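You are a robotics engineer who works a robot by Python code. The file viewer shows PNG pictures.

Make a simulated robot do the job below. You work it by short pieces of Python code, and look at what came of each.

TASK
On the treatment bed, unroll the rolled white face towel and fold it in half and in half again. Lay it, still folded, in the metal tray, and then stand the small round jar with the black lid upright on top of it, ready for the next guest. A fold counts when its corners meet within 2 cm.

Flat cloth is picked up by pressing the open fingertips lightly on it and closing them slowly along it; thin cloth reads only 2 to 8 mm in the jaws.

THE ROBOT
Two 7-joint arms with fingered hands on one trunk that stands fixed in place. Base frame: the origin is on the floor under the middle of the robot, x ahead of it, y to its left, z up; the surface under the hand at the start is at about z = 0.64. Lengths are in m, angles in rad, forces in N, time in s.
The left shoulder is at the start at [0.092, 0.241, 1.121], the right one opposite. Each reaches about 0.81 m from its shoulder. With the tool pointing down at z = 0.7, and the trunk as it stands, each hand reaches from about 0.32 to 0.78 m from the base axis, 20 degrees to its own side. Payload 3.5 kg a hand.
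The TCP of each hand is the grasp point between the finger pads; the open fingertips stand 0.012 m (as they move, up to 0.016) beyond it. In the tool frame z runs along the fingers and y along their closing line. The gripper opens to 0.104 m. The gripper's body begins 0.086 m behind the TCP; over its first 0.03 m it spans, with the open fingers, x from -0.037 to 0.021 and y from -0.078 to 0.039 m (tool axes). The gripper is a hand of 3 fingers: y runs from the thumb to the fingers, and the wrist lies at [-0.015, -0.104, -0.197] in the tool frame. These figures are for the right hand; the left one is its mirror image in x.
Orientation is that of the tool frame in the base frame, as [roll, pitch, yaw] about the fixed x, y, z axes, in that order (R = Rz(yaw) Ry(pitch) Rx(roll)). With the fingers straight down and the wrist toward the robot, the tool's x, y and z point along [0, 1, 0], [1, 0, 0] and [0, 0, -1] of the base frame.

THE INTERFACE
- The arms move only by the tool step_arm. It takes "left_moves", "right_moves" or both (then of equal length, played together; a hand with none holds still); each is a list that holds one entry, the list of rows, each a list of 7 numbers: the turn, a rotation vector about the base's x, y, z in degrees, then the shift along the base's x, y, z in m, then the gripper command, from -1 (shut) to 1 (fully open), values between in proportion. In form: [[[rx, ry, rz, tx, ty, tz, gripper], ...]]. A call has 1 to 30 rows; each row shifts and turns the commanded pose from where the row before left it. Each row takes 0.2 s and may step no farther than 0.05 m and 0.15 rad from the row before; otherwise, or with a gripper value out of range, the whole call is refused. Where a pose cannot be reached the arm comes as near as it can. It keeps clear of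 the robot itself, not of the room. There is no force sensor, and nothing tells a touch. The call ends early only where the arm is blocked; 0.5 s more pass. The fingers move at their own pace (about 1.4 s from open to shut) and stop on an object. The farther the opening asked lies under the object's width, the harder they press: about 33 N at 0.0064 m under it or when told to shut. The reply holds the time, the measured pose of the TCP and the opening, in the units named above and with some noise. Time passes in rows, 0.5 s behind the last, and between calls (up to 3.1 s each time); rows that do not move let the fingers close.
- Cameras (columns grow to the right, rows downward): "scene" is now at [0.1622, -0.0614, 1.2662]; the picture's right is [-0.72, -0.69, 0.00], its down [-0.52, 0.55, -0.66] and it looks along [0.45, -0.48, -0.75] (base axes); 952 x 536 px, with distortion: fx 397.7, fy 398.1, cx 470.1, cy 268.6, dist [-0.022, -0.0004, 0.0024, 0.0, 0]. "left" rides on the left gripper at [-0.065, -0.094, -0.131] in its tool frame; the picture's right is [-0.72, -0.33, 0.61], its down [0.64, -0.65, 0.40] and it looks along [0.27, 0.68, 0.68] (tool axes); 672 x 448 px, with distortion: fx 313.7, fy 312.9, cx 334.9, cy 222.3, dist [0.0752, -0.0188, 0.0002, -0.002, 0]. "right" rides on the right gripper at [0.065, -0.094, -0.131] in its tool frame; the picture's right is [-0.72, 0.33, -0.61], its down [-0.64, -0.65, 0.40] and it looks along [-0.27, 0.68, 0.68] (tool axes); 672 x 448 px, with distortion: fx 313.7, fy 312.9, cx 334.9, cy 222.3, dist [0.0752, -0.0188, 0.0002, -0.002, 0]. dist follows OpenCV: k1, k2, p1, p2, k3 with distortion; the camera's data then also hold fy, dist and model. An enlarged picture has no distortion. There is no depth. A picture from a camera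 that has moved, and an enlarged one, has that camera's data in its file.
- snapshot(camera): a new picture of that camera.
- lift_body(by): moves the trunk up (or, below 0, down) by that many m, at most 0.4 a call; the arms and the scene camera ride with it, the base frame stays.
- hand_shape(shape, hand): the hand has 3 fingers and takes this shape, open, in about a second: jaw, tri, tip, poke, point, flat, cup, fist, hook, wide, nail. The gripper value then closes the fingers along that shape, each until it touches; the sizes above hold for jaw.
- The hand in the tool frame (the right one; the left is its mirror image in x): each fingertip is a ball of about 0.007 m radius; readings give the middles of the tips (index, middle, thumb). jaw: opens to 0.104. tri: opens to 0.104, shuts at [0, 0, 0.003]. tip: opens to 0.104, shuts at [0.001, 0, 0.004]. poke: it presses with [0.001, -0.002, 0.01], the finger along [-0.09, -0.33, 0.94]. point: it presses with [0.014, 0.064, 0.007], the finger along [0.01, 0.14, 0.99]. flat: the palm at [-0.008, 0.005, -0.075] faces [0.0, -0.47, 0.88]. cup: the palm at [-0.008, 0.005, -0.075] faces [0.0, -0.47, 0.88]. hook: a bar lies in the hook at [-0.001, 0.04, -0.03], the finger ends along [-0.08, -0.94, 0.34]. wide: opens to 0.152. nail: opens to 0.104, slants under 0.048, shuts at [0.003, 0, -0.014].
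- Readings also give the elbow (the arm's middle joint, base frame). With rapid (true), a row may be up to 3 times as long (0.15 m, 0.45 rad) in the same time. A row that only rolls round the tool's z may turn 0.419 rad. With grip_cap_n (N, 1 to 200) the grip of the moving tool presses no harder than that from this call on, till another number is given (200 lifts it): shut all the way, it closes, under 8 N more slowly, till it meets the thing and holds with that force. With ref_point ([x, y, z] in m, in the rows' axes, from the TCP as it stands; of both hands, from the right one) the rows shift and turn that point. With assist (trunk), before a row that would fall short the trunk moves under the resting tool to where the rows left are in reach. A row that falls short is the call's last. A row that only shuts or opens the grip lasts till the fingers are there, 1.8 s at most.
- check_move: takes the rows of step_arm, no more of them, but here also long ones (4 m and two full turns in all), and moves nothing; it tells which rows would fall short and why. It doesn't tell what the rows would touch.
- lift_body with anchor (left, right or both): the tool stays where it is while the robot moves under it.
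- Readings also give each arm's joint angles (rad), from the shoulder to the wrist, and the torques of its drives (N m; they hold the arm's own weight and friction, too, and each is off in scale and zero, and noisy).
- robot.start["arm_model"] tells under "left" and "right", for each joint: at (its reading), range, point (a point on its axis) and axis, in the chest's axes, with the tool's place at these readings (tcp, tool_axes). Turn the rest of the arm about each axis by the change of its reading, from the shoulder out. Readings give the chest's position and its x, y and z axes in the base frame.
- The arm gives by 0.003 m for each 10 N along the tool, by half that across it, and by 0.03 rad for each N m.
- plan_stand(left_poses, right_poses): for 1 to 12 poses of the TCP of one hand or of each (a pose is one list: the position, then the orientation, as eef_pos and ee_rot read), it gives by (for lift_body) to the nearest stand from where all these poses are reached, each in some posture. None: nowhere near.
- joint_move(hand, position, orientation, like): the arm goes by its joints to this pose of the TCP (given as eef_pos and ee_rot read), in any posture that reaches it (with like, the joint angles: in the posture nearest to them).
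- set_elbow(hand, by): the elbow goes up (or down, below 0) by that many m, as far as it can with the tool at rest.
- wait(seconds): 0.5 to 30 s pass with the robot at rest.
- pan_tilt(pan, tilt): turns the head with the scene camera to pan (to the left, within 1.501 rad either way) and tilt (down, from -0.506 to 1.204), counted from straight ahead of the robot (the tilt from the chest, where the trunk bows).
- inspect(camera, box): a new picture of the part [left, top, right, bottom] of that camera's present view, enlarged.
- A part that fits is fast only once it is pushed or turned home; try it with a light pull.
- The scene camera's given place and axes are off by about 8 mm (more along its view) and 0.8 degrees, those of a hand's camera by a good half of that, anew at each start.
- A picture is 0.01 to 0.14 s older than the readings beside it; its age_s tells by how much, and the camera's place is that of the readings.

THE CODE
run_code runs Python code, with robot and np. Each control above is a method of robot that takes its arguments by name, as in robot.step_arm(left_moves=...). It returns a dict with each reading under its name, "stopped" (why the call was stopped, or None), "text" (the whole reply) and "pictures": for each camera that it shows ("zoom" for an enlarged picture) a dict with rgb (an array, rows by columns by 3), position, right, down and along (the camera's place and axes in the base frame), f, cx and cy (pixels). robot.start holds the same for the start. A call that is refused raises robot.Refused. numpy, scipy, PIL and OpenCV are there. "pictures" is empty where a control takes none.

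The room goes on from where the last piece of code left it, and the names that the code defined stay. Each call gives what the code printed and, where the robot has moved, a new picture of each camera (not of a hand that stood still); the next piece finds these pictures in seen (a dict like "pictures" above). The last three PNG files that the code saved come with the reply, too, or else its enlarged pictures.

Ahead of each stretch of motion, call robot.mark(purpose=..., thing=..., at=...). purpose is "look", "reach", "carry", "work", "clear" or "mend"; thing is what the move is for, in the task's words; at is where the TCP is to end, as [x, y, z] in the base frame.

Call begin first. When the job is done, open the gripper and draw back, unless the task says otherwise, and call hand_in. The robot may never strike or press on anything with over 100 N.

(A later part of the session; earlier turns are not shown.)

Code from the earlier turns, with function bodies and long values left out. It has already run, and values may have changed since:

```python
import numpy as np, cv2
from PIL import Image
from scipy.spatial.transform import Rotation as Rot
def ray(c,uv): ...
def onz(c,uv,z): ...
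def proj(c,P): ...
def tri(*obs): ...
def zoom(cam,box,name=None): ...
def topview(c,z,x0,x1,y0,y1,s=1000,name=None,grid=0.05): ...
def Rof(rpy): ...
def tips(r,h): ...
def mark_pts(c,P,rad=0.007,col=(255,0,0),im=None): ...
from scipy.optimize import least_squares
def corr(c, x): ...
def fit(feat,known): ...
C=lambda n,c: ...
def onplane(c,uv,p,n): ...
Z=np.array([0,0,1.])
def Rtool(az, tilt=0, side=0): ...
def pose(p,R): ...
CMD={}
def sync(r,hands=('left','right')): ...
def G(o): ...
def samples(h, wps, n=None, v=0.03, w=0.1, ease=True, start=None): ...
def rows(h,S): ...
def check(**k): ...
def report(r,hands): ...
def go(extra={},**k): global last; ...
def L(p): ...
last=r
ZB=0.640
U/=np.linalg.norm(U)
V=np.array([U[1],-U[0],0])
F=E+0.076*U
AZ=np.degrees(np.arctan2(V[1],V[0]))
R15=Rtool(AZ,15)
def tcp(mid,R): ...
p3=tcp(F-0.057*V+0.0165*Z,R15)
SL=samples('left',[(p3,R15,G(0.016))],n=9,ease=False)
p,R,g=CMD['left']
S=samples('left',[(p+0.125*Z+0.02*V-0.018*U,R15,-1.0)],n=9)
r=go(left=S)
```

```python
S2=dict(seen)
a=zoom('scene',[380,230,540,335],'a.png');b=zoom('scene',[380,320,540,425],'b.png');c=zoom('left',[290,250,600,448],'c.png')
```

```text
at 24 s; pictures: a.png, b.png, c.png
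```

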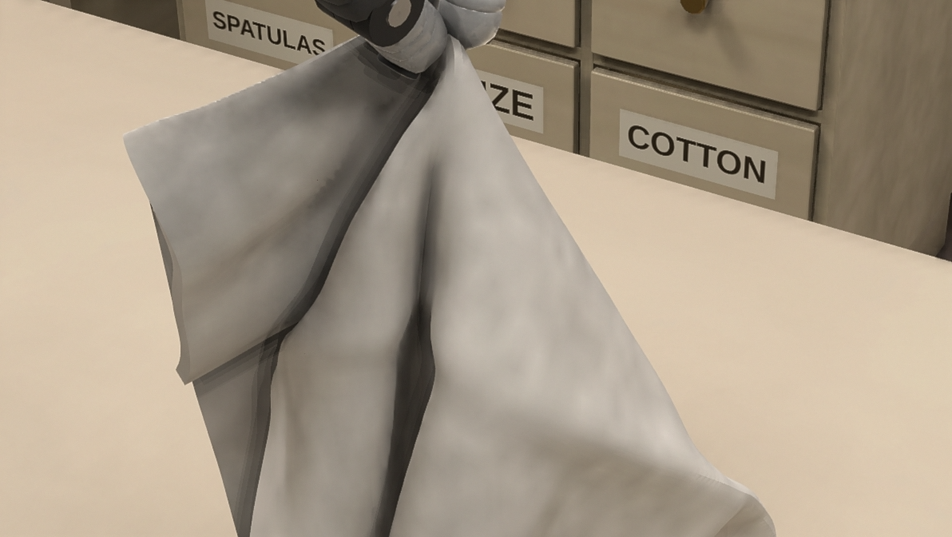

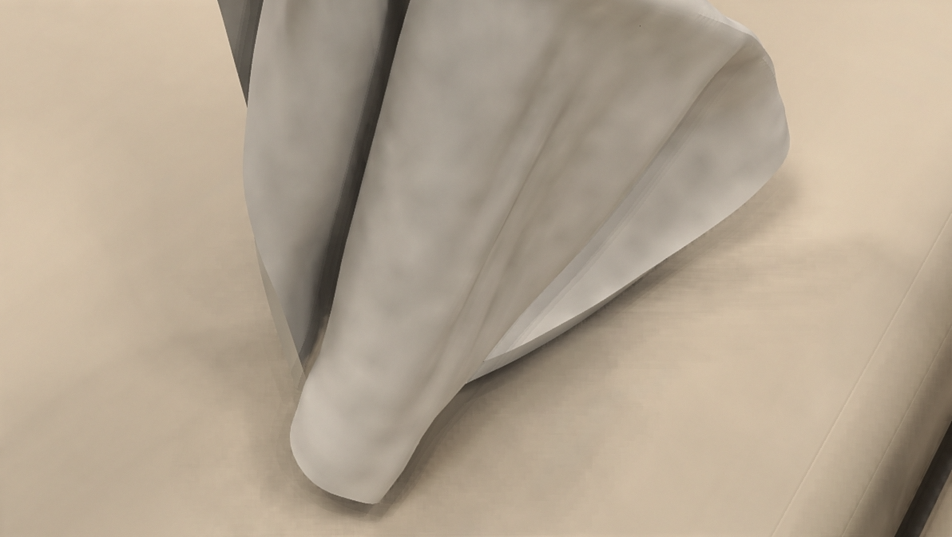

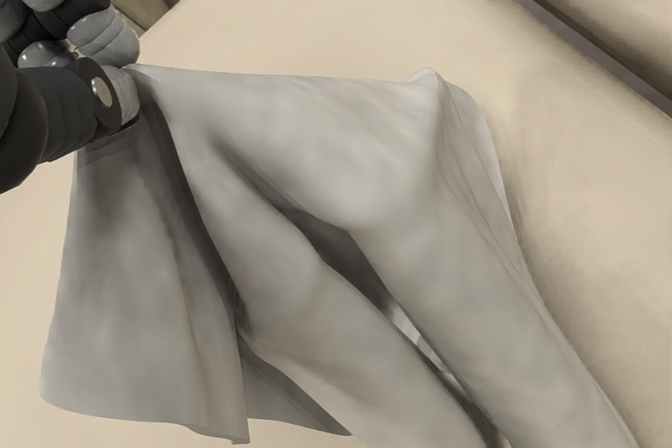

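```python
d=robot.snapshot(camera='right')['pictures']['right'];Image.fromarray(d['rgb']).resize((1344,896),Image.LANCZOS).save('a.png')
e=zoom('right',[240,60,390,200],'b.png')
```

```text
at 24 s; pictures: a.png, b.png
```

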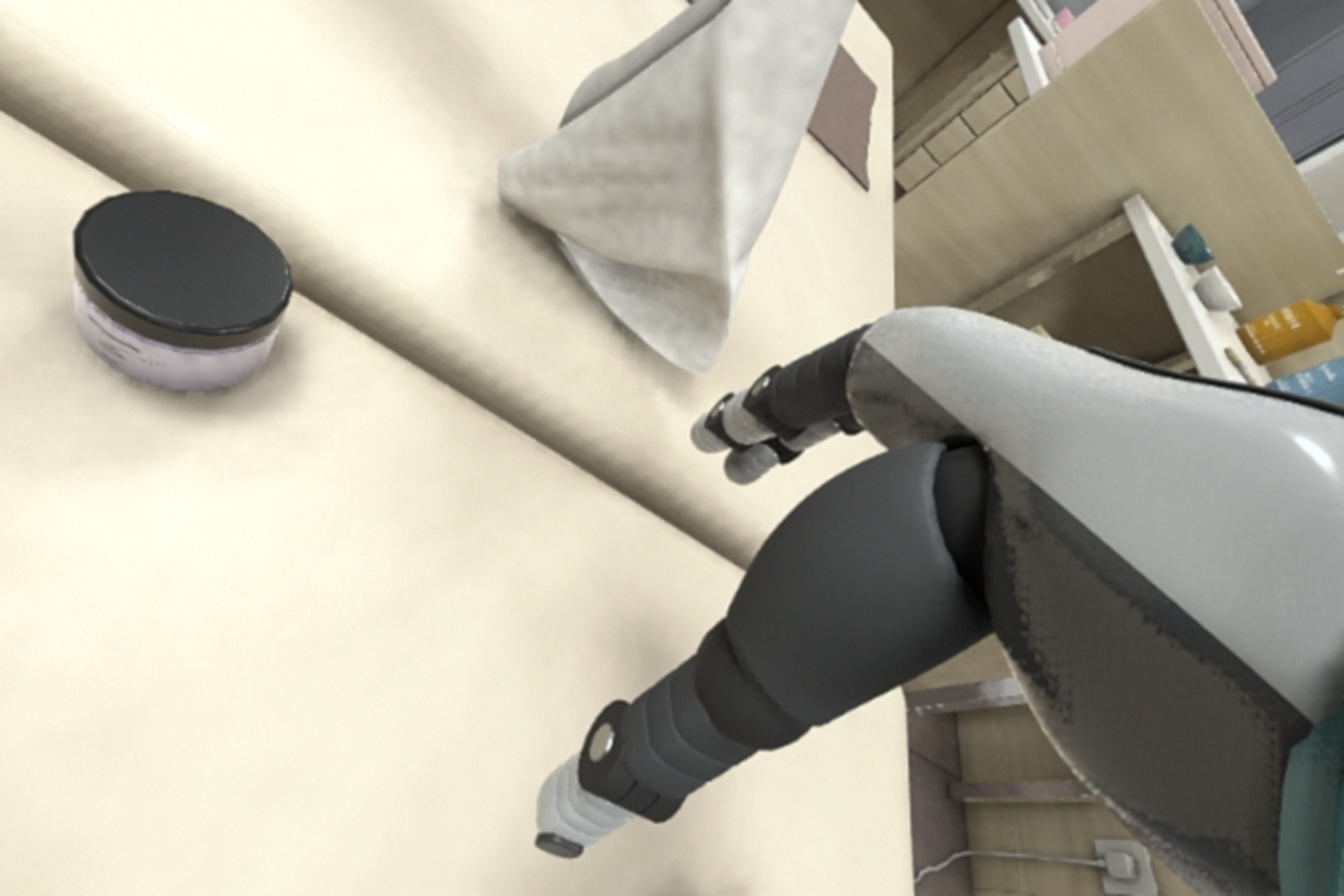

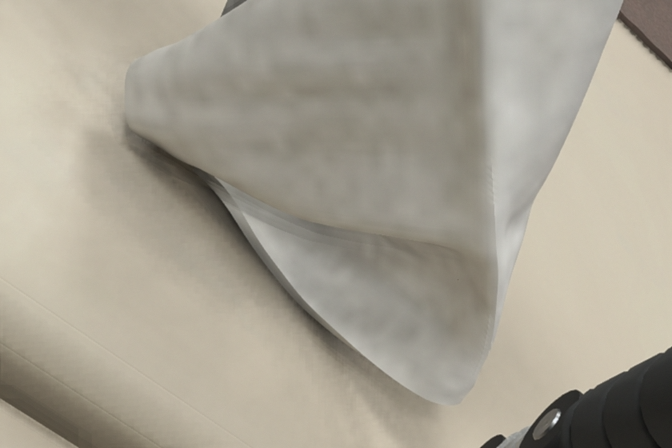

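```python
a_,b_,c_,e_=C('scene',a),C('scene',b),C('left',c),C('right',e)
pin=tips(last,'left').mean(0);print('pinch',pin)
for nm,o in dict(K1=[(a_,(186,384)),(c_,(247,443))],ear=[(a_,(125,137)),(c_,(40,398))],edge=[(a_,(292,328)),(c_,(240,333))],knee=[(a_,(433,370)),(c_,(345,230))],
   foldend=[(b_,(752,37)),(c_,(432,70)),(e_,(495,255))],toe=[(b_,(378,502)),(e_,(126,128))],heel=[(b_,(789,145)),(e_,(455,403))]).items():
    p,er=tri(*o);print(nm,p,er,'dist',round(np.linalg.norm(p-pin),3),'uv',round((p-F)@U,3),round((p-F)@V,3),'h',round(p[2]-ZB,3))
```

```text
pinch [ 0.7071 -0.1071  0.8834]
K1 [ 0.7004 -0.0429  0.7998] [0.0017, 0.0017] dist 0.106 uv 0.013 -0.074 h 0.16
ear [ 0.7079 -0.0362  0.8642] [0.0018, 0.0018] dist 0.074 uv 0.023 -0.074 h 0.224
edge [ 0.7044 -0.0679  0.8081] [0.0031, 0.0031] dist 0.085 uv -0.0 -0.053 h 0.168
knee [ 0.6812 -0.0989  0.8061] [0.0013, 0.0013] dist 0.082 uv -0.038 -0.045 h 0.166
foldend [ 0.7027 -0.1885  0.7326] [0.0026, 0.0024, 0.0013] dist 0.171 uv -0.081 0.037 h 0.093
toe [ 0.6485 -0.074   0.6454] [0.0003, 0.0003] dist 0.247 uv -0.047 -0.085 h 0.005
heel [ 0.7242 -0.2143  0.6717] [0.0029, 0.0029] dist 0.238 uv -0.082 0.07 h 0.032
at 24 s; pictures: none, as the robot has not moved
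```

```python
p,R,g=CMD['left']
S=samples('left',[([0.675,-0.075,0.965],R15,-1.0),([0.655,-0.055,0.995],R15,-1.0)],n=8)
r=check(left=S)
if 'every row' in r['text']:
    robot.mark(purpose='work',thing='unroll the white face towel',at=L(S[-1][0]))
    r=go(left=S)
    print(tips(r,'left')-[0,0,ZB],r['left_fingertips'])
    a=zoom('scene',[300,150,560,450],'a.png');b=zoom('right',[100,0,400,200],'b.png')
```

```text
every row is in reach
left fingertips at the last pose, as now bent (base frame): [[0.656, -0.065, 0.994], [0.668, -0.053, 0.995], [0.653, -0.051, 0.994]]
left pos [ 0.6537 -0.0541  0.9955] err mm [-1.3  0.9  0.5] rot err [-0.3  0.  -0.1] open 0.004 
   q [2.1, 0.066, -0.724, 1.36, 1.112, -1.543, 0.267] tau [14.08, 0.39, 5.55, 0.8, -0.03, 0.82, -0.27] elbow [0.4774, 0.2397, 0.9559]
t 25.6 stopped None chest [0.1629, -0.0007, 0.9228] []
[[ 0.656  -0.066   0.3546]
 [ 0.6669 -0.0538  0.3553]
 [ 0.6528 -0.0522  0.3532]] [[-0.0061, 0.0099, 0.0037], [0.0101, 0.0081, 0.0024], [0.0006, -0.0026, 0.0017]]
at 28 s; pictures: scene, left, a.png, b.png
```

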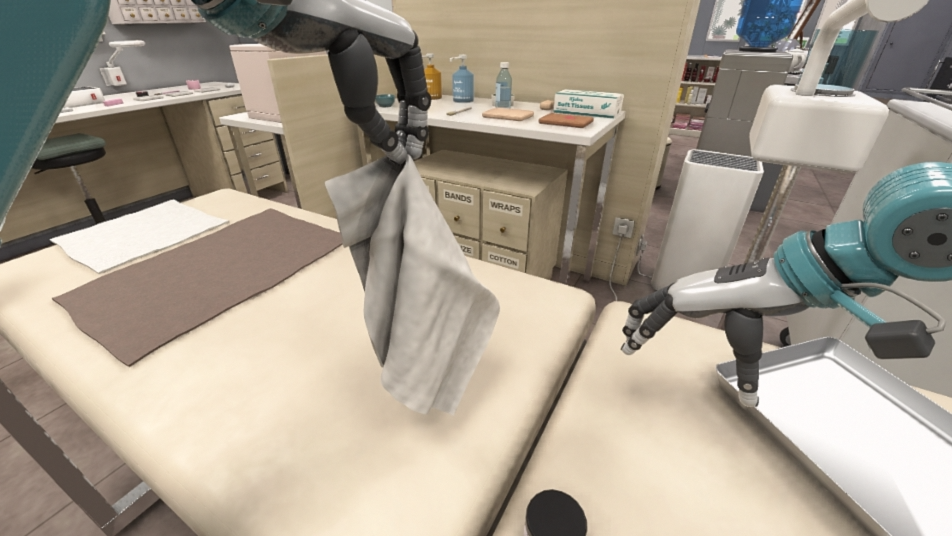

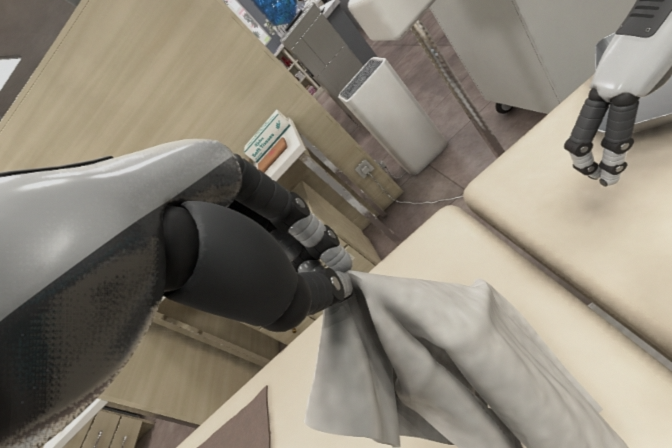

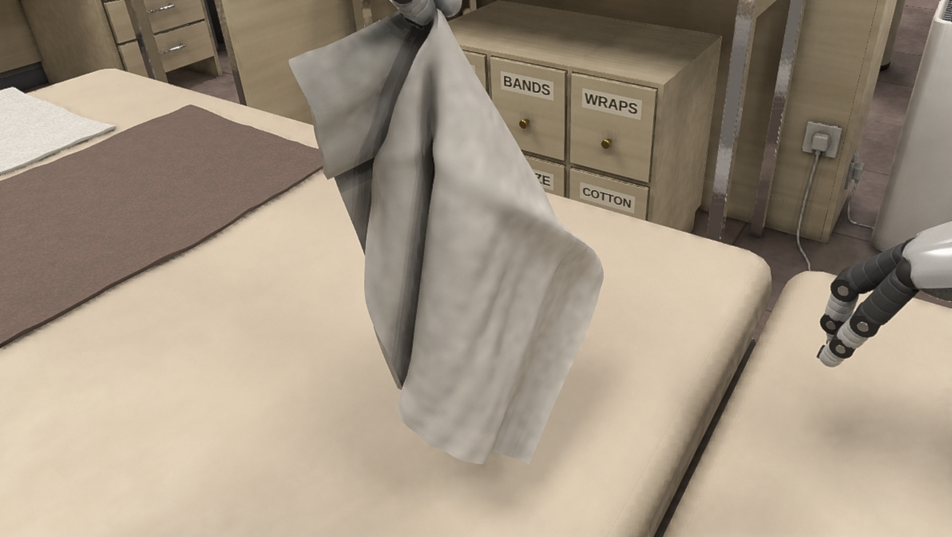

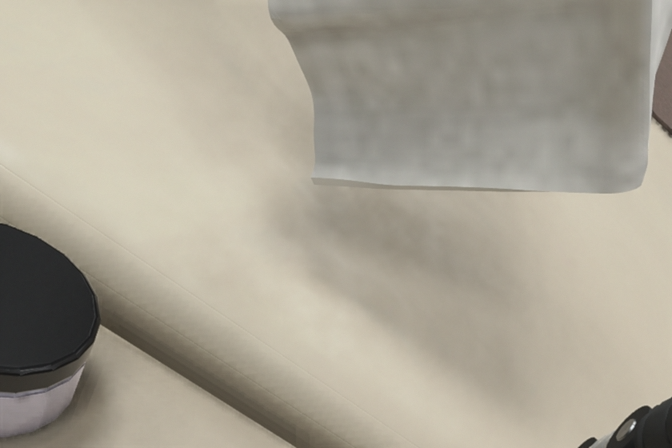

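```python
S3=dict(seen)
a2=zoom('scene',[350,330,480,425],'a.png');c2=zoom('left',[440,270,672,448],'b.png');d=robot.snapshot(camera='right')['pictures']['right'];Image.fromarray(d['rgb']).save('c.png')
pin=tips(last,'left').mean(0)
a_,b_=C('scene',a),C('right',b)
for nm,o in dict(K4=[(a_,(529,462)),(b_,(312,181))],mid=[(a_,(602,272)),(b_,(642,186))],e=[(a_,(483,464)),(b_,(270,15))]).items():
    p,er=tri(*o);print(nm,p,er,'dist',round(np.linalg.norm(p-pin),3),'h',round(p[2]-ZB,3))
```

```text
K4 [ 0.6148 -0.0926  0.6917] [0.0046, 0.0046] dist 0.308 h 0.052
mid [ 0.6913 -0.1654  0.7893] [0.0015, 0.0015] dist 0.234 h 0.149
e [ 0.5863 -0.058   0.7375] [0.0029, 0.0029] dist 0.267 h 0.097
at 30 s; pictures: a.png, b.png, c.png
```

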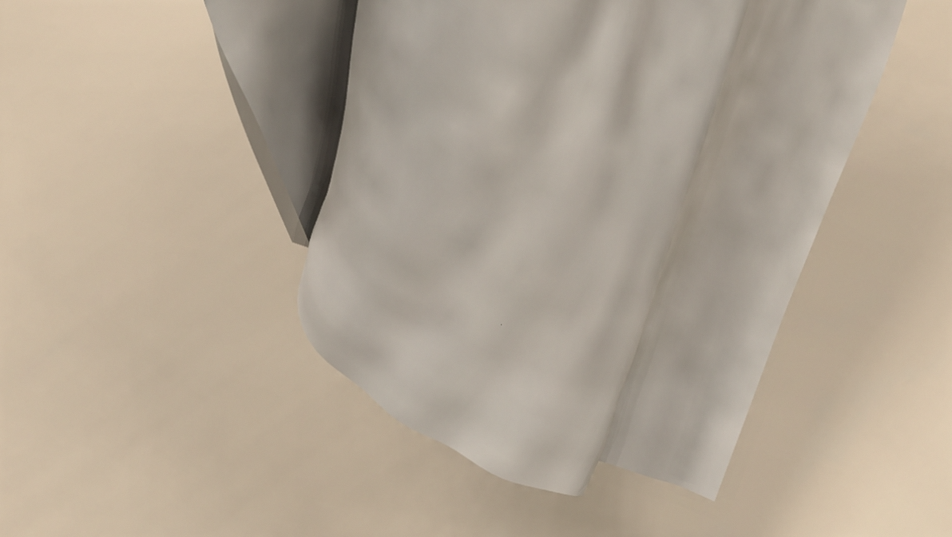

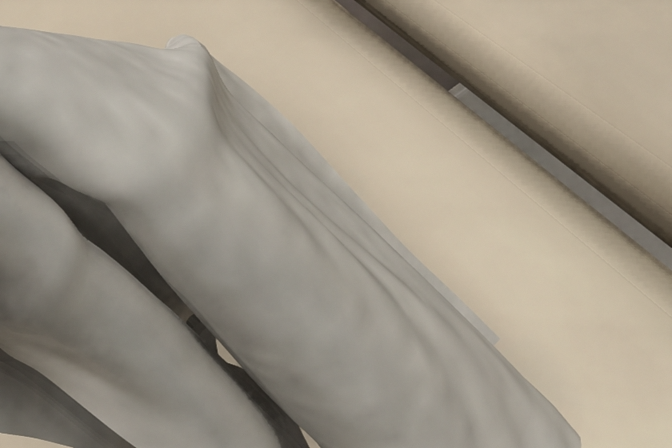

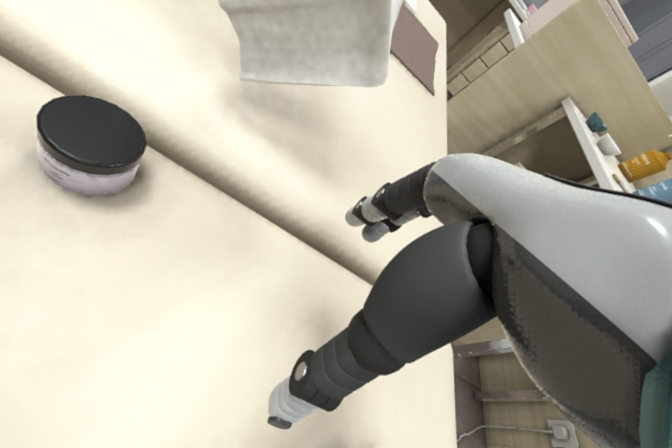

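```python
def atdist(c,uv,P,dist):
    o,d=ray(c,uv);bq=d@(o-P);cq=(o-P)@(o-P)-dist**2;D=bq*bq-cq
    if D<0: return o+d*(-bq),None
    return o+d*(-bq-np.sqrt(D)),o+d*(-bq+np.sqrt(D))
a2=zoom('scene',[350,330,480,425],'a.png');a2_=C('scene',a2)
b=zoom('right',[200,0,420,110],'b.png');c2=zoom('left',[440,270,672,448],'c.png')
for dd in(0.225,0.237):
    print('K2',atdist(a2_,(298,243),pin,dd),'front fold',atdist(a2_,(303,310),pin,dd))
print('K4',tri((a2_,(716,500)),(C('left',c2),(498,342))))
```

```text
K2 (array([ 0.4407, -0.0191,  0.9532]), array([ 0.6164, -0.0121,  0.778 ])) front fold (array([ 0.4429, -0.0185,  0.9433]), array([ 0.5948, -0.012 ,  0.7834]))
K2 (array([ 0.4261, -0.0197,  0.9677]), array([ 0.631 , -0.0115,  0.7634])) front fold (array([ 0.4272, -0.0192,  0.9598]), array([ 0.6105, -0.0113,  0.7669]))
K4 (array([ 0.6089, -0.0867,  0.6893]), [0.0013, 0.0013])
at 30 s; pictures: a.png, b.png, c.png
```

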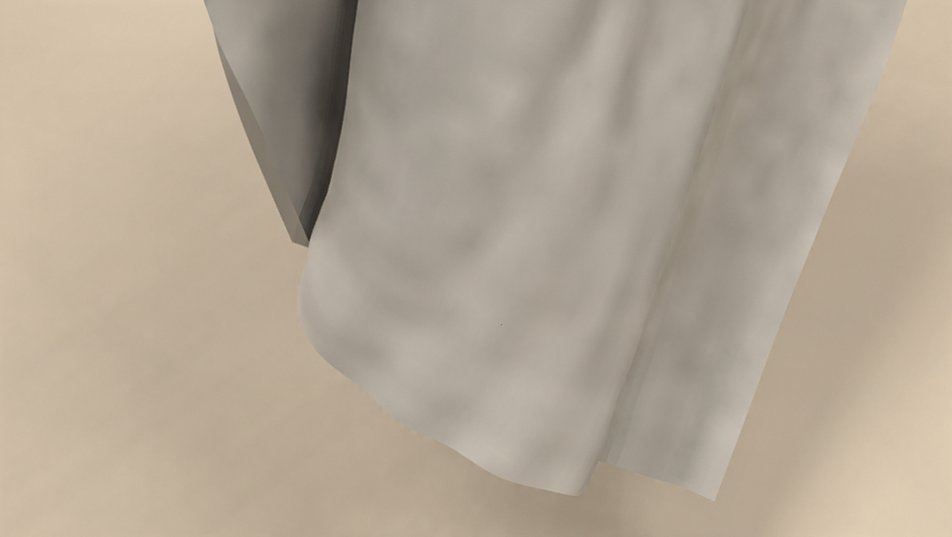

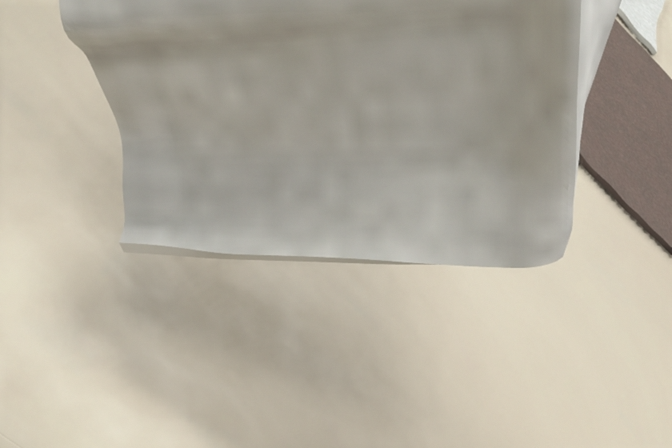

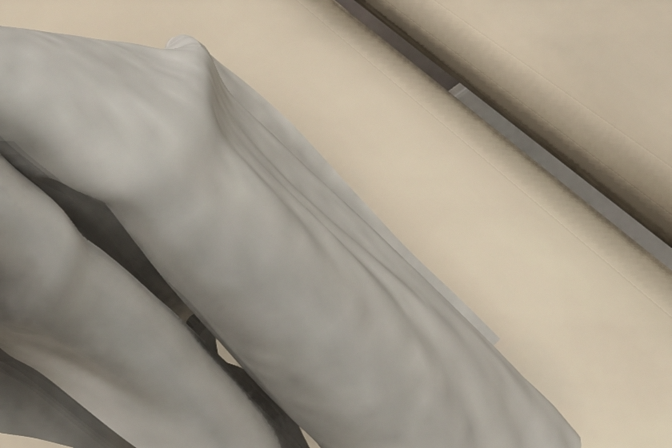

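```python
S=samples('left',[([0.635,-0.02,0.955],R15,-1.0),([0.70,-0.012,0.875],R15,-1.0),([0.81,0.0,0.75],R15,-1.0)],n=16)
r=check(left=S)
if 'every row' in r['text']:
    robot.mark(purpose='work',thing='unroll the white face towel',at=L(S[-1][0]))
    r=go(left=S)
    a=zoom('scene',[280,280,540,500],'a.png');b=zoom('right',[100,0,420,200],'b.png')
```

```text
every row is in reach
left fingertips at the last pose, as now bent (base frame): [[0.811, -0.01, 0.749], [0.823, 0.002, 0.75], [0.808, 0.004, 0.749]]
left pos [0.8104 0.0008 0.7508] err mm [0.4 0.8 0.8] rot err [-0.3  0.4 -0.3] open 0.004 
   q [1.763, 0.08, -0.815, 0.827, 1.155, -1.009, -0.374] tau [15.55, 0.38, 4.52, 3.68, 0.36, 0.8, -0.22] elbow [0.4756, 0.2465, 0.852]
t 34.0 stopped None chest [0.1629, -0.0007, 0.923] []
at 34 s; pictures: scene, left, a.png, b.png
```

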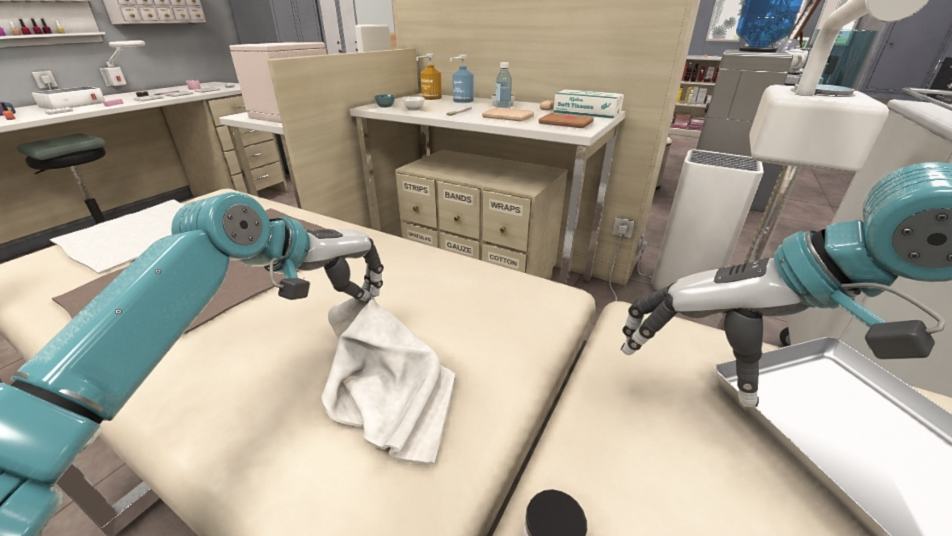

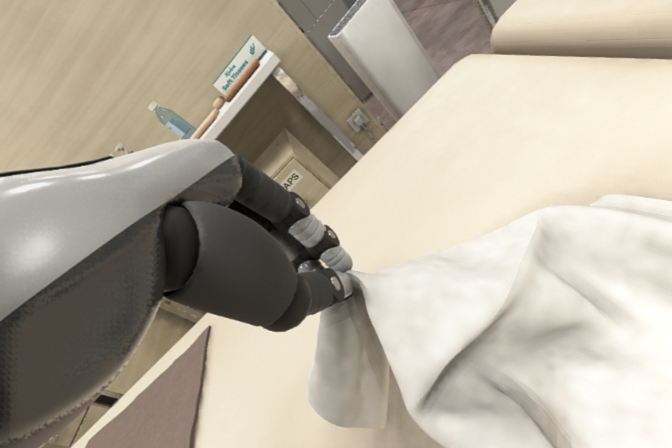

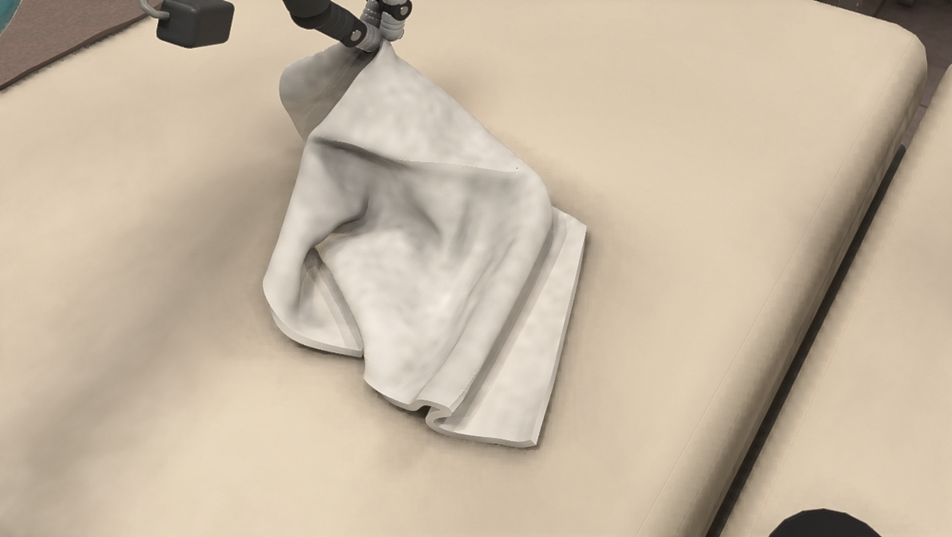

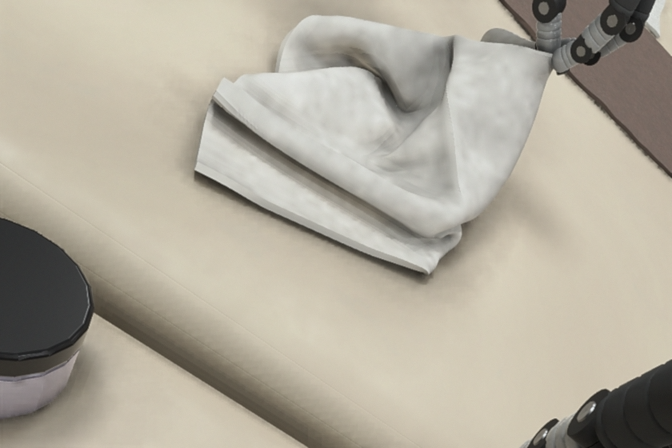

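```python
a_,b_=C('scene',a),C('right',b)
K4,er=tri((a_,(536,445)),(b_,(196,172)));print('K4',K4,er,onz(a_,(536,445),ZB+0.001))
m,er=tri((a_,(586,228)),(b_,(430,273)));print('mid',m,er)
e2=onz(a_,(430,428),ZB+0.002);K2=onz(a_,(362,355),ZB+0.002);print(e2,K2)
K4=onz(a_,(536,445),ZB+0.001)
h1=np.degrees(np.arctan2(*(m-K4)[[1,0]]));h2=np.degrees(np.arctan2(*(e2-K4)[[1,0]]));print(h1,h2)
def D(az): return np.array([np.cos(np.radians(az)),np.sin(np.radians(az)),0])
azR=30;RR=Rtool(azR,0)
pr=K4+0.025*D(azR);pr[2]=ZB+0.045
p,R,g=CMD['left']
SL=samples('left',[(p+[0.004,0,-0.04],R,-1.0)],n=3)
SL+=[(SL[-1][0],R,G(0.032))]
SL+=samples('left',[(p+[-0.03,0.03,0.015],R,G(0.032)),([0.66,0.12,0.76],Rtool(-55,5),G(0.032))],n=10,start=SL[-1])
SR=samples('right',[([0.58,-0.15,0.745],RR,G(0.04)),(pr,RR,G(0.032))],n=14)
r=check(left=SL,right=SR)
if 'every row' in r['text']:
    robot.mark(purpose='look',thing='white face towel',at=L(CMD['right'][0]))
    robot.pan_tilt(pan=-0.25,tilt=0.85)
    robot.mark(purpose='reach',thing='corner of the white face towel',at=L(pr))
    r=go(left=SL,right=SR)
    a=zoom('scene',[280,170,540,400],'a.png');b=zoom('right',[180,180,420,400],'b.png')
```

```text
K4 [ 0.5903 -0.0542  0.6435] [0.0006, 0.0006] [ 0.5912 -0.0543  0.641 ]
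mid [ 0.7218 -0.1096  0.6461] [0.0018, 0.0018]
[ 0.6131 -0.0047  0.642 ] [0.6654 0.0269 0.642 ]
-22.952444231859968 66.19828010868683
right hand would fall short: row 14 (row 14: joint 1, 2 at its end (1 is at the shoulder); short by 0.006 m and 0.0 rad; another posture of the arm reaches the last pose; with assist the robot looks for a place from which the rows are in reach)
left fingertips at the last pose, as now bent (base frame): [[0.66, 0.11, 0.757], [0.673, 0.121, 0.759], [0.658, 0.124, 0.759]]
right fingertips at the last pose, as now bent (base frame): [[0.66, -0.008, 0.682], [0.669, -0.022, 0.681], [0.561, -0.071, 0.683]]
at 34 s; pictures: scene
```

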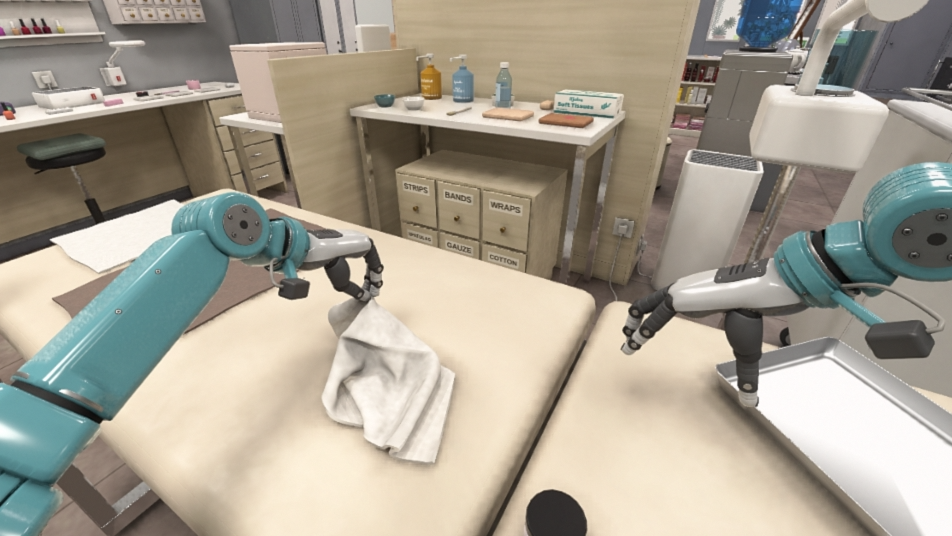

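```python
AM=robot.start['arm_model']
def FK(h,q,r=None):
    r=r or last;m=AM[h];T=np.eye(4);pts=[]
    for i in range(7):
        ax=np.array(m['axis'][i]);ax=ax/np.linalg.norm(ax);p0=np.array(m['point'][i])
        pts.append(T[:3,:3]@p0+T[:3,3])
        Ri=Rot.from_rotvec(ax*(q[i]-m['at'][i])).as_matrix();Ti=np.eye(4);Ti[:3,:3]=Ri;Ti[:3,3]=p0-Ri@p0;T=T@Ti
    p=T[:3,:3]@np.array(m['tcp'])+T[:3,3];R=T[:3,:3]@np.array(m['tool_axes']).T
    Cc=np.array(r['chest axes']).T;c0=np.array(r['chest position'])
    return Cc@p+c0,Cc@R,np.array(pts)@Cc.T+c0
for h in('left','right'):
    p,R,pts=FK(h,last[h+'_joint angles']);print(p,last[h+'_eef_pos'],np.degrees(Rot.from_matrix(R@Rof(last[h+'_ee_rot']).T).as_rotvec()),pts[3],pts[1],pts[5])
def IK(h,p,R,q0,ez=None,wq=0.01):
    lo,hi=np.array(AM[h]['range']).T
    def res(q):
        pp,RR_,pts=FK(h,q)
        out=list((pp-p)*10)+list(Rot.from_matrix(RR_@R.T).as_rotvec()*2)+list(wq*(q-q0))
        if ez is not None: out.append((pts[3][2]-ez)*1)
        return out
    s=least_squares(res,np.clip(q0,lo+.02,hi-.02),bounds=(lo+.01,hi-.01));pp,RR_,pts=FK(h,s.x)
    return s.x,np.linalg.norm(pp-p),pts[3]
q0=np.array(last['right_joint angles'])
for ez in(0.78,0.82,0.86,0.90):
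    print(ez,IK('right',CMD['right'][0],CMD['right'][1],q0,ez)); print('   ',IK('right',pr,RR,np.array([1.2,.6,0,1.8,0.8,-1,0]),ez))
```

```text
[0.8106 0.0001 0.7502] [0.8104, 0.0008, 0.7508] [ 0.129  -0.1339  0.045 ] [0.4771 0.2431 0.851 ] [0.1808 0.2398 0.914 ] [0.7231 0.1252 0.9138]
[ 0.5404 -0.3206  0.78  ] [0.5399, -0.3197, 0.7794] [-0.0207 -0.1214 -0.1491] [ 0.224  -0.5371  0.9627] [ 0.1808 -0.2412  0.914 ] [ 0.4633 -0.3926  0.9772]
0.78 (array([-1.1419,  1.648 ,  1.839 ,  2.1558,  1.6538, -1.1167,  0.0619]), np.float64(0.00015044455945673524), array([ 0.2319, -0.5398,  0.9197]))
    (array([ 1.491 ,  0.4406, -1.0268,  1.9417,  0.754 , -1.4948,  0.681 ]), np.float64(5.705826956414166e-06), array([ 0.4305, -0.3476,  0.7794]))
0.82 (array([-1.1419,  1.6479,  1.8391,  2.1559,  1.6539, -1.1168,  0.062 ]), np.float64(0.00010879055621609881), array([ 0.2319, -0.5398,  0.9197]))
    (array([ 1.6524,  0.5095, -1.2224,  1.9417,  0.8422, -1.3725,  0.8012]), np.float64(6.683202133423024e-06), array([ 0.4406, -0.3647,  0.8191]))
0.86 (array([-1.1419,  1.6479,  1.8393,  2.1559,  1.6539, -1.117 ,  0.062 ]), np.float64(6.71455501647459e-05), array([ 0.2319, -0.5398,  0.9197]))
    (array([ 1.8183,  0.5462, -1.4191,  1.9417,  0.9125, -1.2504,  0.9061]), np.float64(7.749113559236511e-06), array([ 0.4477, -0.3736,  0.8589]))
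0.9 (array([-1.1419,  1.6479,  1.8394,  2.156 ,  1.6539, -1.1171,  0.0621]), np.float64(2.554399510009674e-05), array([ 0.2319, -0.5398,  0.9197]))
    (array([ 1.9862,  0.5538, -1.6164,  1.9417,  0.9702, -1.126 ,  1.0036]), np.float64(8.910769590806241e-06), array([ 0.452 , -0.3754,  0.8986]))
at 34 s; pictures: none, as the robot has not moved
```

```python
azR=25;RR=Rtool(azR,0)
ph=np.array([0.595,-0.075,0.745])
q1,er,el=IK('right',ph,RR,np.array([1.6,.5,-1.1,1.9,0.8,-1.4,0.7]),0.85);print(q1,er,el)
for t in np.linspace(0,1,11):
    p,R,pts=FK('right',q0+(q1-q0)*t);print(round(t,1),p,'thumb',p+R@[0,-.06,0.01],'zaxis',R[:,2],'elbow',pts[3])
```

```text
[ 1.7481  0.5922 -1.1372  2.0761  0.9589 -1.5274  0.897 ] 1.5384248363879763e-06 [ 0.438  -0.3879  0.8499]
0.0 [ 0.5404 -0.3206  0.78  ] thumb [ 0.4914 -0.3552  0.7699] zaxis [ 0.0034 -0.0032 -1.    ] elbow [ 0.224  -0.5371  0.9627]
0.1 [ 0.5379 -0.3394  0.765 ] thumb [ 0.4848 -0.3672  0.7547] zaxis [-0.0222  0.0518 -0.9984] elbow [ 0.2113 -0.5422  0.931 ]
0.2 [ 0.5381 -0.3429  0.7473] thumb [ 0.4823 -0.3649  0.7373] zaxis [-0.0478  0.1168 -0.992 ] elbow [ 0.2092 -0.5424  0.897 ]
0.3 [ 0.5423 -0.3317  0.7299] thumb [ 0.4849 -0.3497  0.7207] zaxis [-0.0737  0.1803 -0.9809] elbow [ 0.218  -0.5377  0.8637]
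0.4 [ 0.5502 -0.3078  0.7159] thumb [ 0.4921 -0.3237  0.7078] zaxis [-0.1     0.2314 -0.9677] elbow [ 0.2369 -0.5281  0.8345]
0.5 [ 0.5604 -0.2741  0.7075] thumb [ 0.502  -0.2896  0.7004] zaxis [-0.125   0.2613 -0.9572] elbow [ 0.2645 -0.5139  0.812 ]
0.6 [ 0.571  -0.2339  0.7055] thumb [ 0.5128 -0.2504  0.6992] zaxis [-0.1437  0.2639 -0.9538] elbow [ 0.2983 -0.4954  0.7985]
0.7 [ 0.5802 -0.1907  0.7095] thumb [ 0.5225 -0.2092  0.7035] zaxis [-0.1489  0.2369 -0.9601] elbow [ 0.3356 -0.4731  0.7954]
0.8 [ 0.587  -0.1481  0.7183] thumb [ 0.5302 -0.1689  0.7119] zaxis [-0.1316  0.1809 -0.9747] elbow [ 0.3733 -0.4473  0.8033]
0.9 [ 0.5916 -0.1088  0.7305] thumb [ 0.5359 -0.132   0.7228] zaxis [-0.0837  0.0998 -0.9915] elbow [ 0.4084 -0.4187  0.8219]
1.0 [ 0.595 -0.075  0.745] thumb [ 0.5406 -0.1004  0.735 ] zaxis [ 0. -0. -1.] elbow [ 0.438  -0.3879  0.8499]
at 34 s; pictures: none, as the robot has not moved
```

```python
ph=np.array([0.595,-0.07,0.755])
robot.mark(purpose='look',thing='white face towel',at=L(CMD['right'][0]))
robot.pan_tilt(pan=-0.25,tilt=0.85)
pr=K4+0.025*D(azR);pr[2]=ZB+0.04
robot.mark(purpose='reach',thing='corner of the white face towel',at=L(pr))
ps=pose(ph,RR)
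r=robot.joint_move(hand='right',position=ps[:3],orientation=ps[3:],like=L(q1));last=r
CMD['right']=(ph,RR,1.0);report(r,['right'])
SR=samples('right',[(pr,RR,G(0.032))],n=14)
r=check(left=SL,right=SR)
if 'every row' in r['text'] and np.linalg.norm(np.array(last['right_eef_pos'])-ph)<0.006:
    r=go(left=SL,right=SR)
    a=zoom('scene',[280,170,540,400],'a.png');b=zoom('right',[180,180,420,400],'b.png')
```

```text
right pos [ 0.5962 -0.0698  0.7543] err mm [ 1.2  0.2 -0.7] rot err [-0.1  0.  -0.1] open 0.1037 
   q [1.787, 0.576, -1.141, 2.063, 0.986, -1.541, 0.908] tau [12.42, 0.23, 6.16, 0.64, -0.33, 0.42, 0.03] elbow [0.4433, -0.3822, 0.8576]
t 39.2 stopped None chest [0.1618, 0.0004, 0.9219] []
every row is in reach
left fingertips at the last pose, as now bent (base frame): [[0.66, 0.11, 0.757], [0.673, 0.121, 0.759], [0.658, 0.124, 0.759]]
right fingertips at the last pose, as now bent (base frame): [[0.664, -0.014, 0.677], [0.672, -0.029, 0.676], [0.56, -0.069, 0.678]]
left pos [0.6588 0.1215 0.7602] err mm [-1.2  1.5  0.2] rot err [-0.1  0.2  0.3] open 0.0335 
   q [1.58, 0.614, -0.787, 1.714, 1.295, -1.363, -0.087] tau [12.56, 1.62, 6.74, 1.38, 0.34, 0.58, -0.32] elbow [0.4224, 0.3954, 0.8193]
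right pos [ 0.6126 -0.0436  0.6799] err mm [-1.3  0.2 -0.1] rot err [-0.1  0.  -0.1] open 0.0293 
   q [1.653, 0.501, -1.241, 1.948, 0.794, -1.41, 0.901] tau [12.59, -0.33, 6.0, 1.74, -0.49, 0.44, 0.07] elbow [0.4437, -0.3613, 0.8173]
t 42.7 stopped None chest [0.1621, -0.0, 0.9239] []
at 43 s; pictures: scene, right, left, a.png, b.png
```

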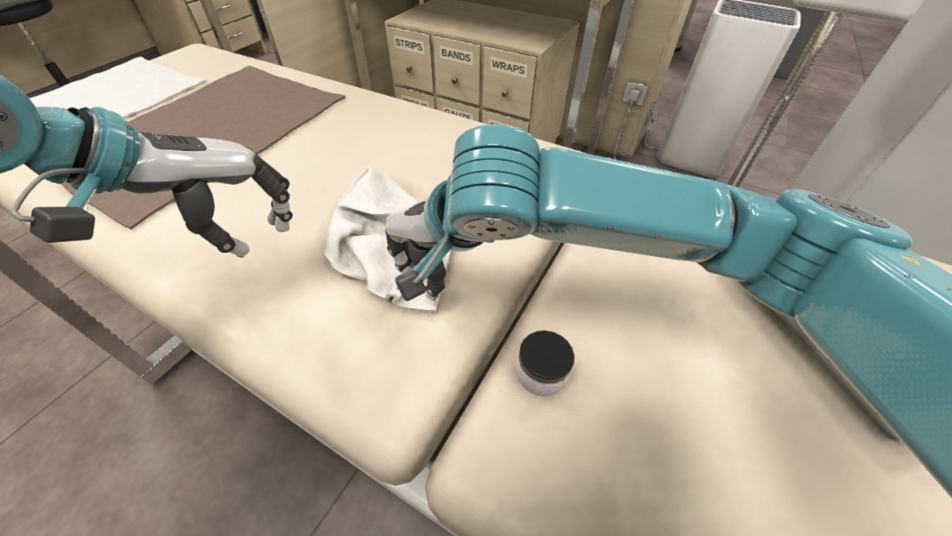

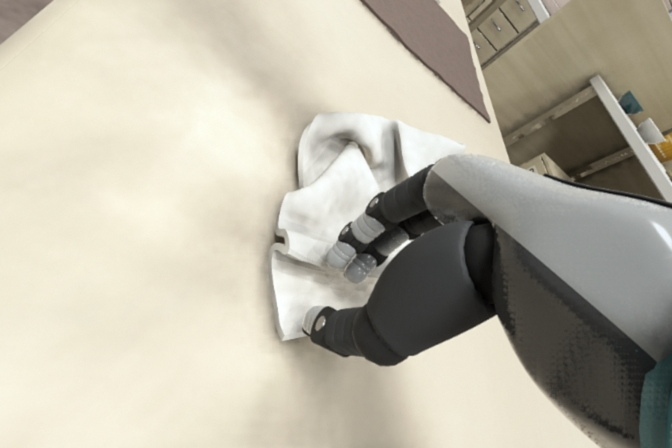

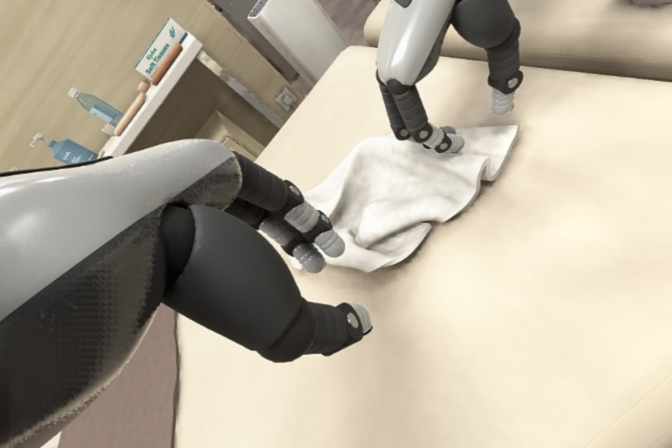

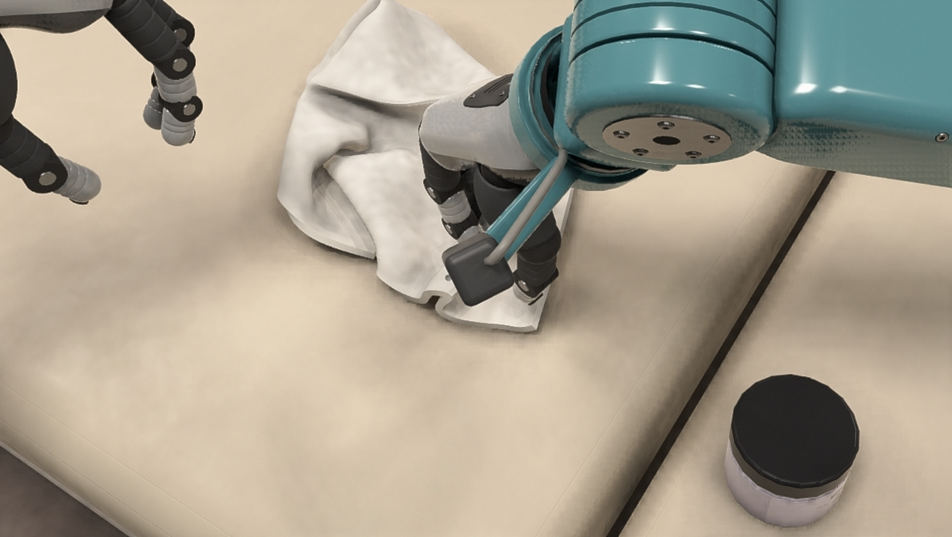

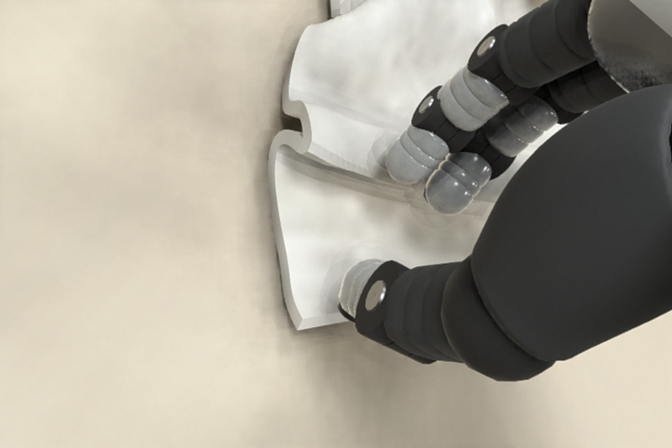

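```python
a_,b_=C('scene',a),C('right',b)
print(tri((a_,(536,330)),(b_,(299,329))),onz(b_,(299,329),ZB+0.003),onz(a_,(536,330),ZB+0.003))
print(last['right_fingertips'])
T=tips(last,'right');print(T);Tl=T.copy();Tl[:,2]=ZB+0.004
im=mark_pts(b_,T,col=(0,200,0));im=mark_pts(b_,Tl,im=im);Image.fromarray(im).save('a.png')
```

```text
(array([ 0.5874, -0.0538,  0.6493]), [0.0004, 0.0004]) [ 0.5912 -0.0554  0.643 ] [ 0.5916 -0.054   0.643 ]
[[0.006, 0.0207, 0.0032], [-0.0112, 0.0221, 0.0032], [0.0001, -0.0222, 0.0021]]
[[ 0.6289 -0.0295  0.6767]
 [ 0.6374 -0.0445  0.6767]
 [ 0.5924 -0.0529  0.6778]]
at 43 s; pictures: a.png
```

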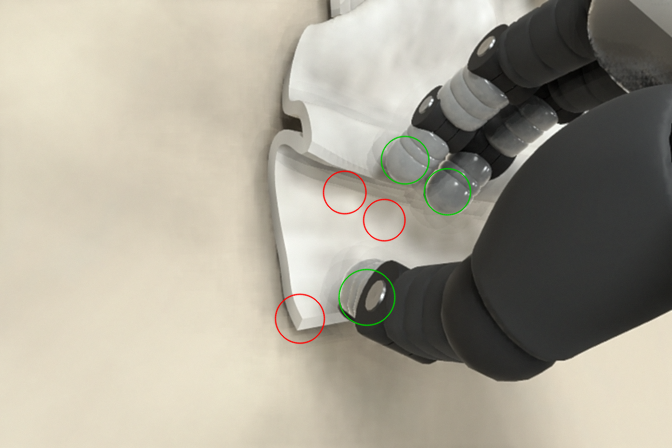

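```python
pg=pr+np.array([0.0005,-0.003,0]);pg[2]=0.6515
S=samples('right',[(pg,RR,G(0.032))],n=5)
robot.mark(purpose='reach',thing='corner of the white face towel',at=L(pg))
r=go(right=S);print(r['right_fingertips'])
b=zoom('right',[180,180,420,400],'b.png')
```

```text
right pos [ 0.6163 -0.0469  0.6559] err mm [ 1.9 -0.1  4.4] rot err [ 0.4 -0.3 -0. ] open 0.0312 
   q [1.616, 0.52, -1.283, 1.937, 0.742, -1.344, 0.909] tau [9.36, 0.35, 3.54, 0.97, 0.28, -0.16, -0.05] elbow [0.4342, -0.366, 0.8068]
t 44.2 stopped None chest [0.1617, -0.0, 0.924] []
[[0.0061, 0.0219, 0.0044], [-0.0116, 0.0225, 0.0026], [0.0007, -0.023, 0.0021]]
at 45 s; pictures: scene, right, b.png
```

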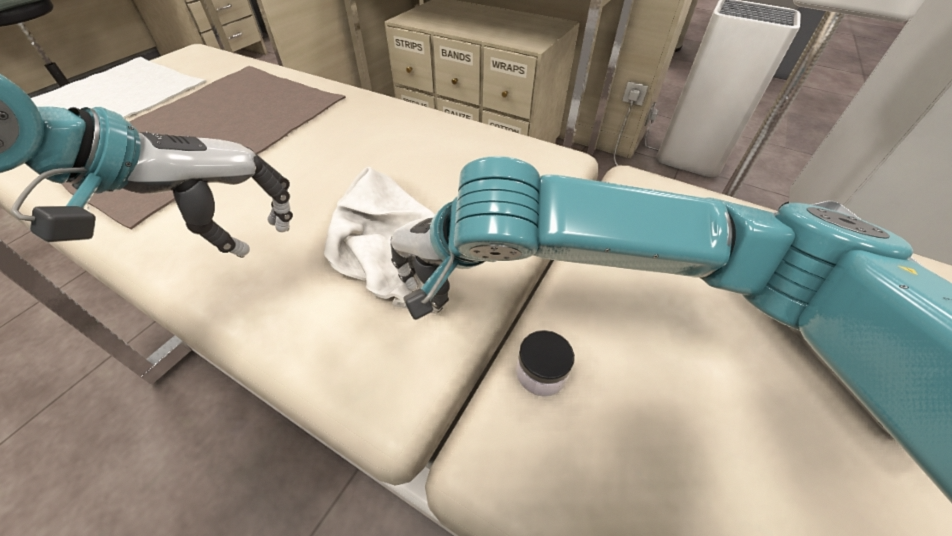

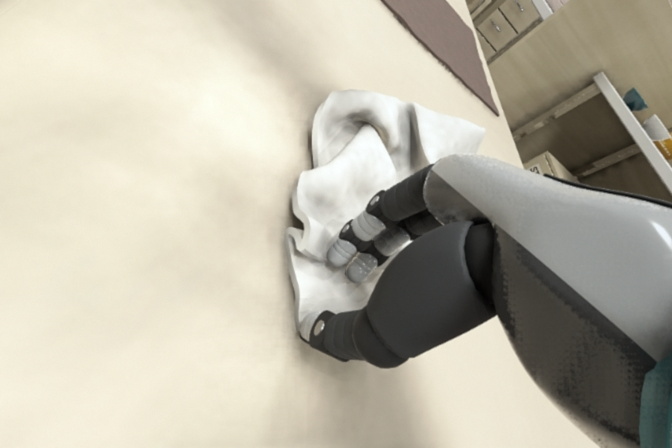

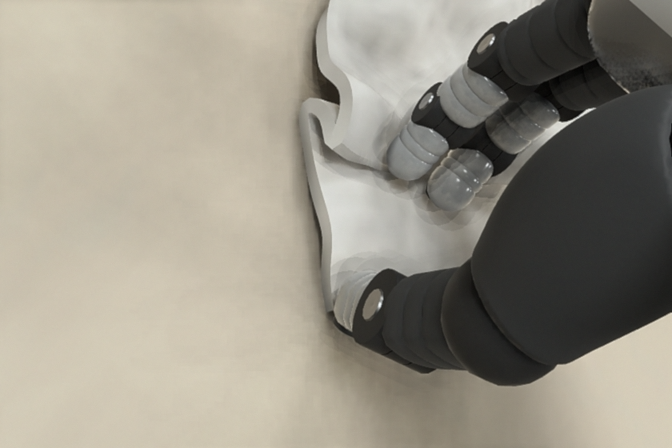

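```python
S=samples('right',[(pg+[0,0,0.0015],RR,-1.0)],n=8,ease=False);S+=[S[-1]]
r=go(right=S,extra=dict(grip_cap_n=20));print(r['right_fingertips'])
b=zoom('right',[180,180,420,400],'a.png')
pe=np.array([0.575,-0.155,0.765])
S=samples('right',[(pg+[-0.003,-0.012,0.045],RR,-1.0),(pe,Rtool(20,5),-1.0)],n=9)
robot.mark(purpose='work',thing='spread out the white face towel',at=L(pe))
if r['right_opening']>0.0015:
    r=go(right=S);print(r['right_fingertips'])
    a=zoom('scene',[280,150,560,370],'b.png');c=zoom('left',[280,60,600,320],'c.png')
```

```text
right pos [ 0.6158 -0.0472  0.656 ] err mm [ 1.4 -0.4  3. ] rot err [ 0.2 -0.1 -0. ] open 0.0086 
   q [1.618, 0.518, -1.281, 1.937, 0.747, -1.349, 0.908] tau [10.94, 0.26, 4.81, 1.8, 0.08, -0.05, 0.04] elbow [0.4342, -0.366, 0.8068]
t 47.4 stopped None chest [0.162, -0.0, 0.9239] []
[[0.0062, 0.0116, 0.0031], [-0.0112, 0.0099, 0.003], [0.0012, -0.0048, 0.001]]
right pos [ 0.5732 -0.1548  0.7641] err mm [-1.8  0.2 -0.9] rot err [-0.1  0.3  0. ] open 0.0006 
   q [1.719, 0.899, -1.049, 2.299, 1.0, -1.475, 0.93] tau [11.19, 0.71, 5.57, -0.06, -0.39, 0.33, 0.01] elbow [0.3801, -0.4604, 0.8614]
t 49.6 stopped None chest [0.1623, -0.0, 0.9237] []
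[[0.0063, 0.0101, 0.0039], [-0.0108, 0.003, 0.0013], [0.0003, 0.0025, -0.0011]]
at 51 s; pictures: scene, right, a.png, b.png, c.png
```

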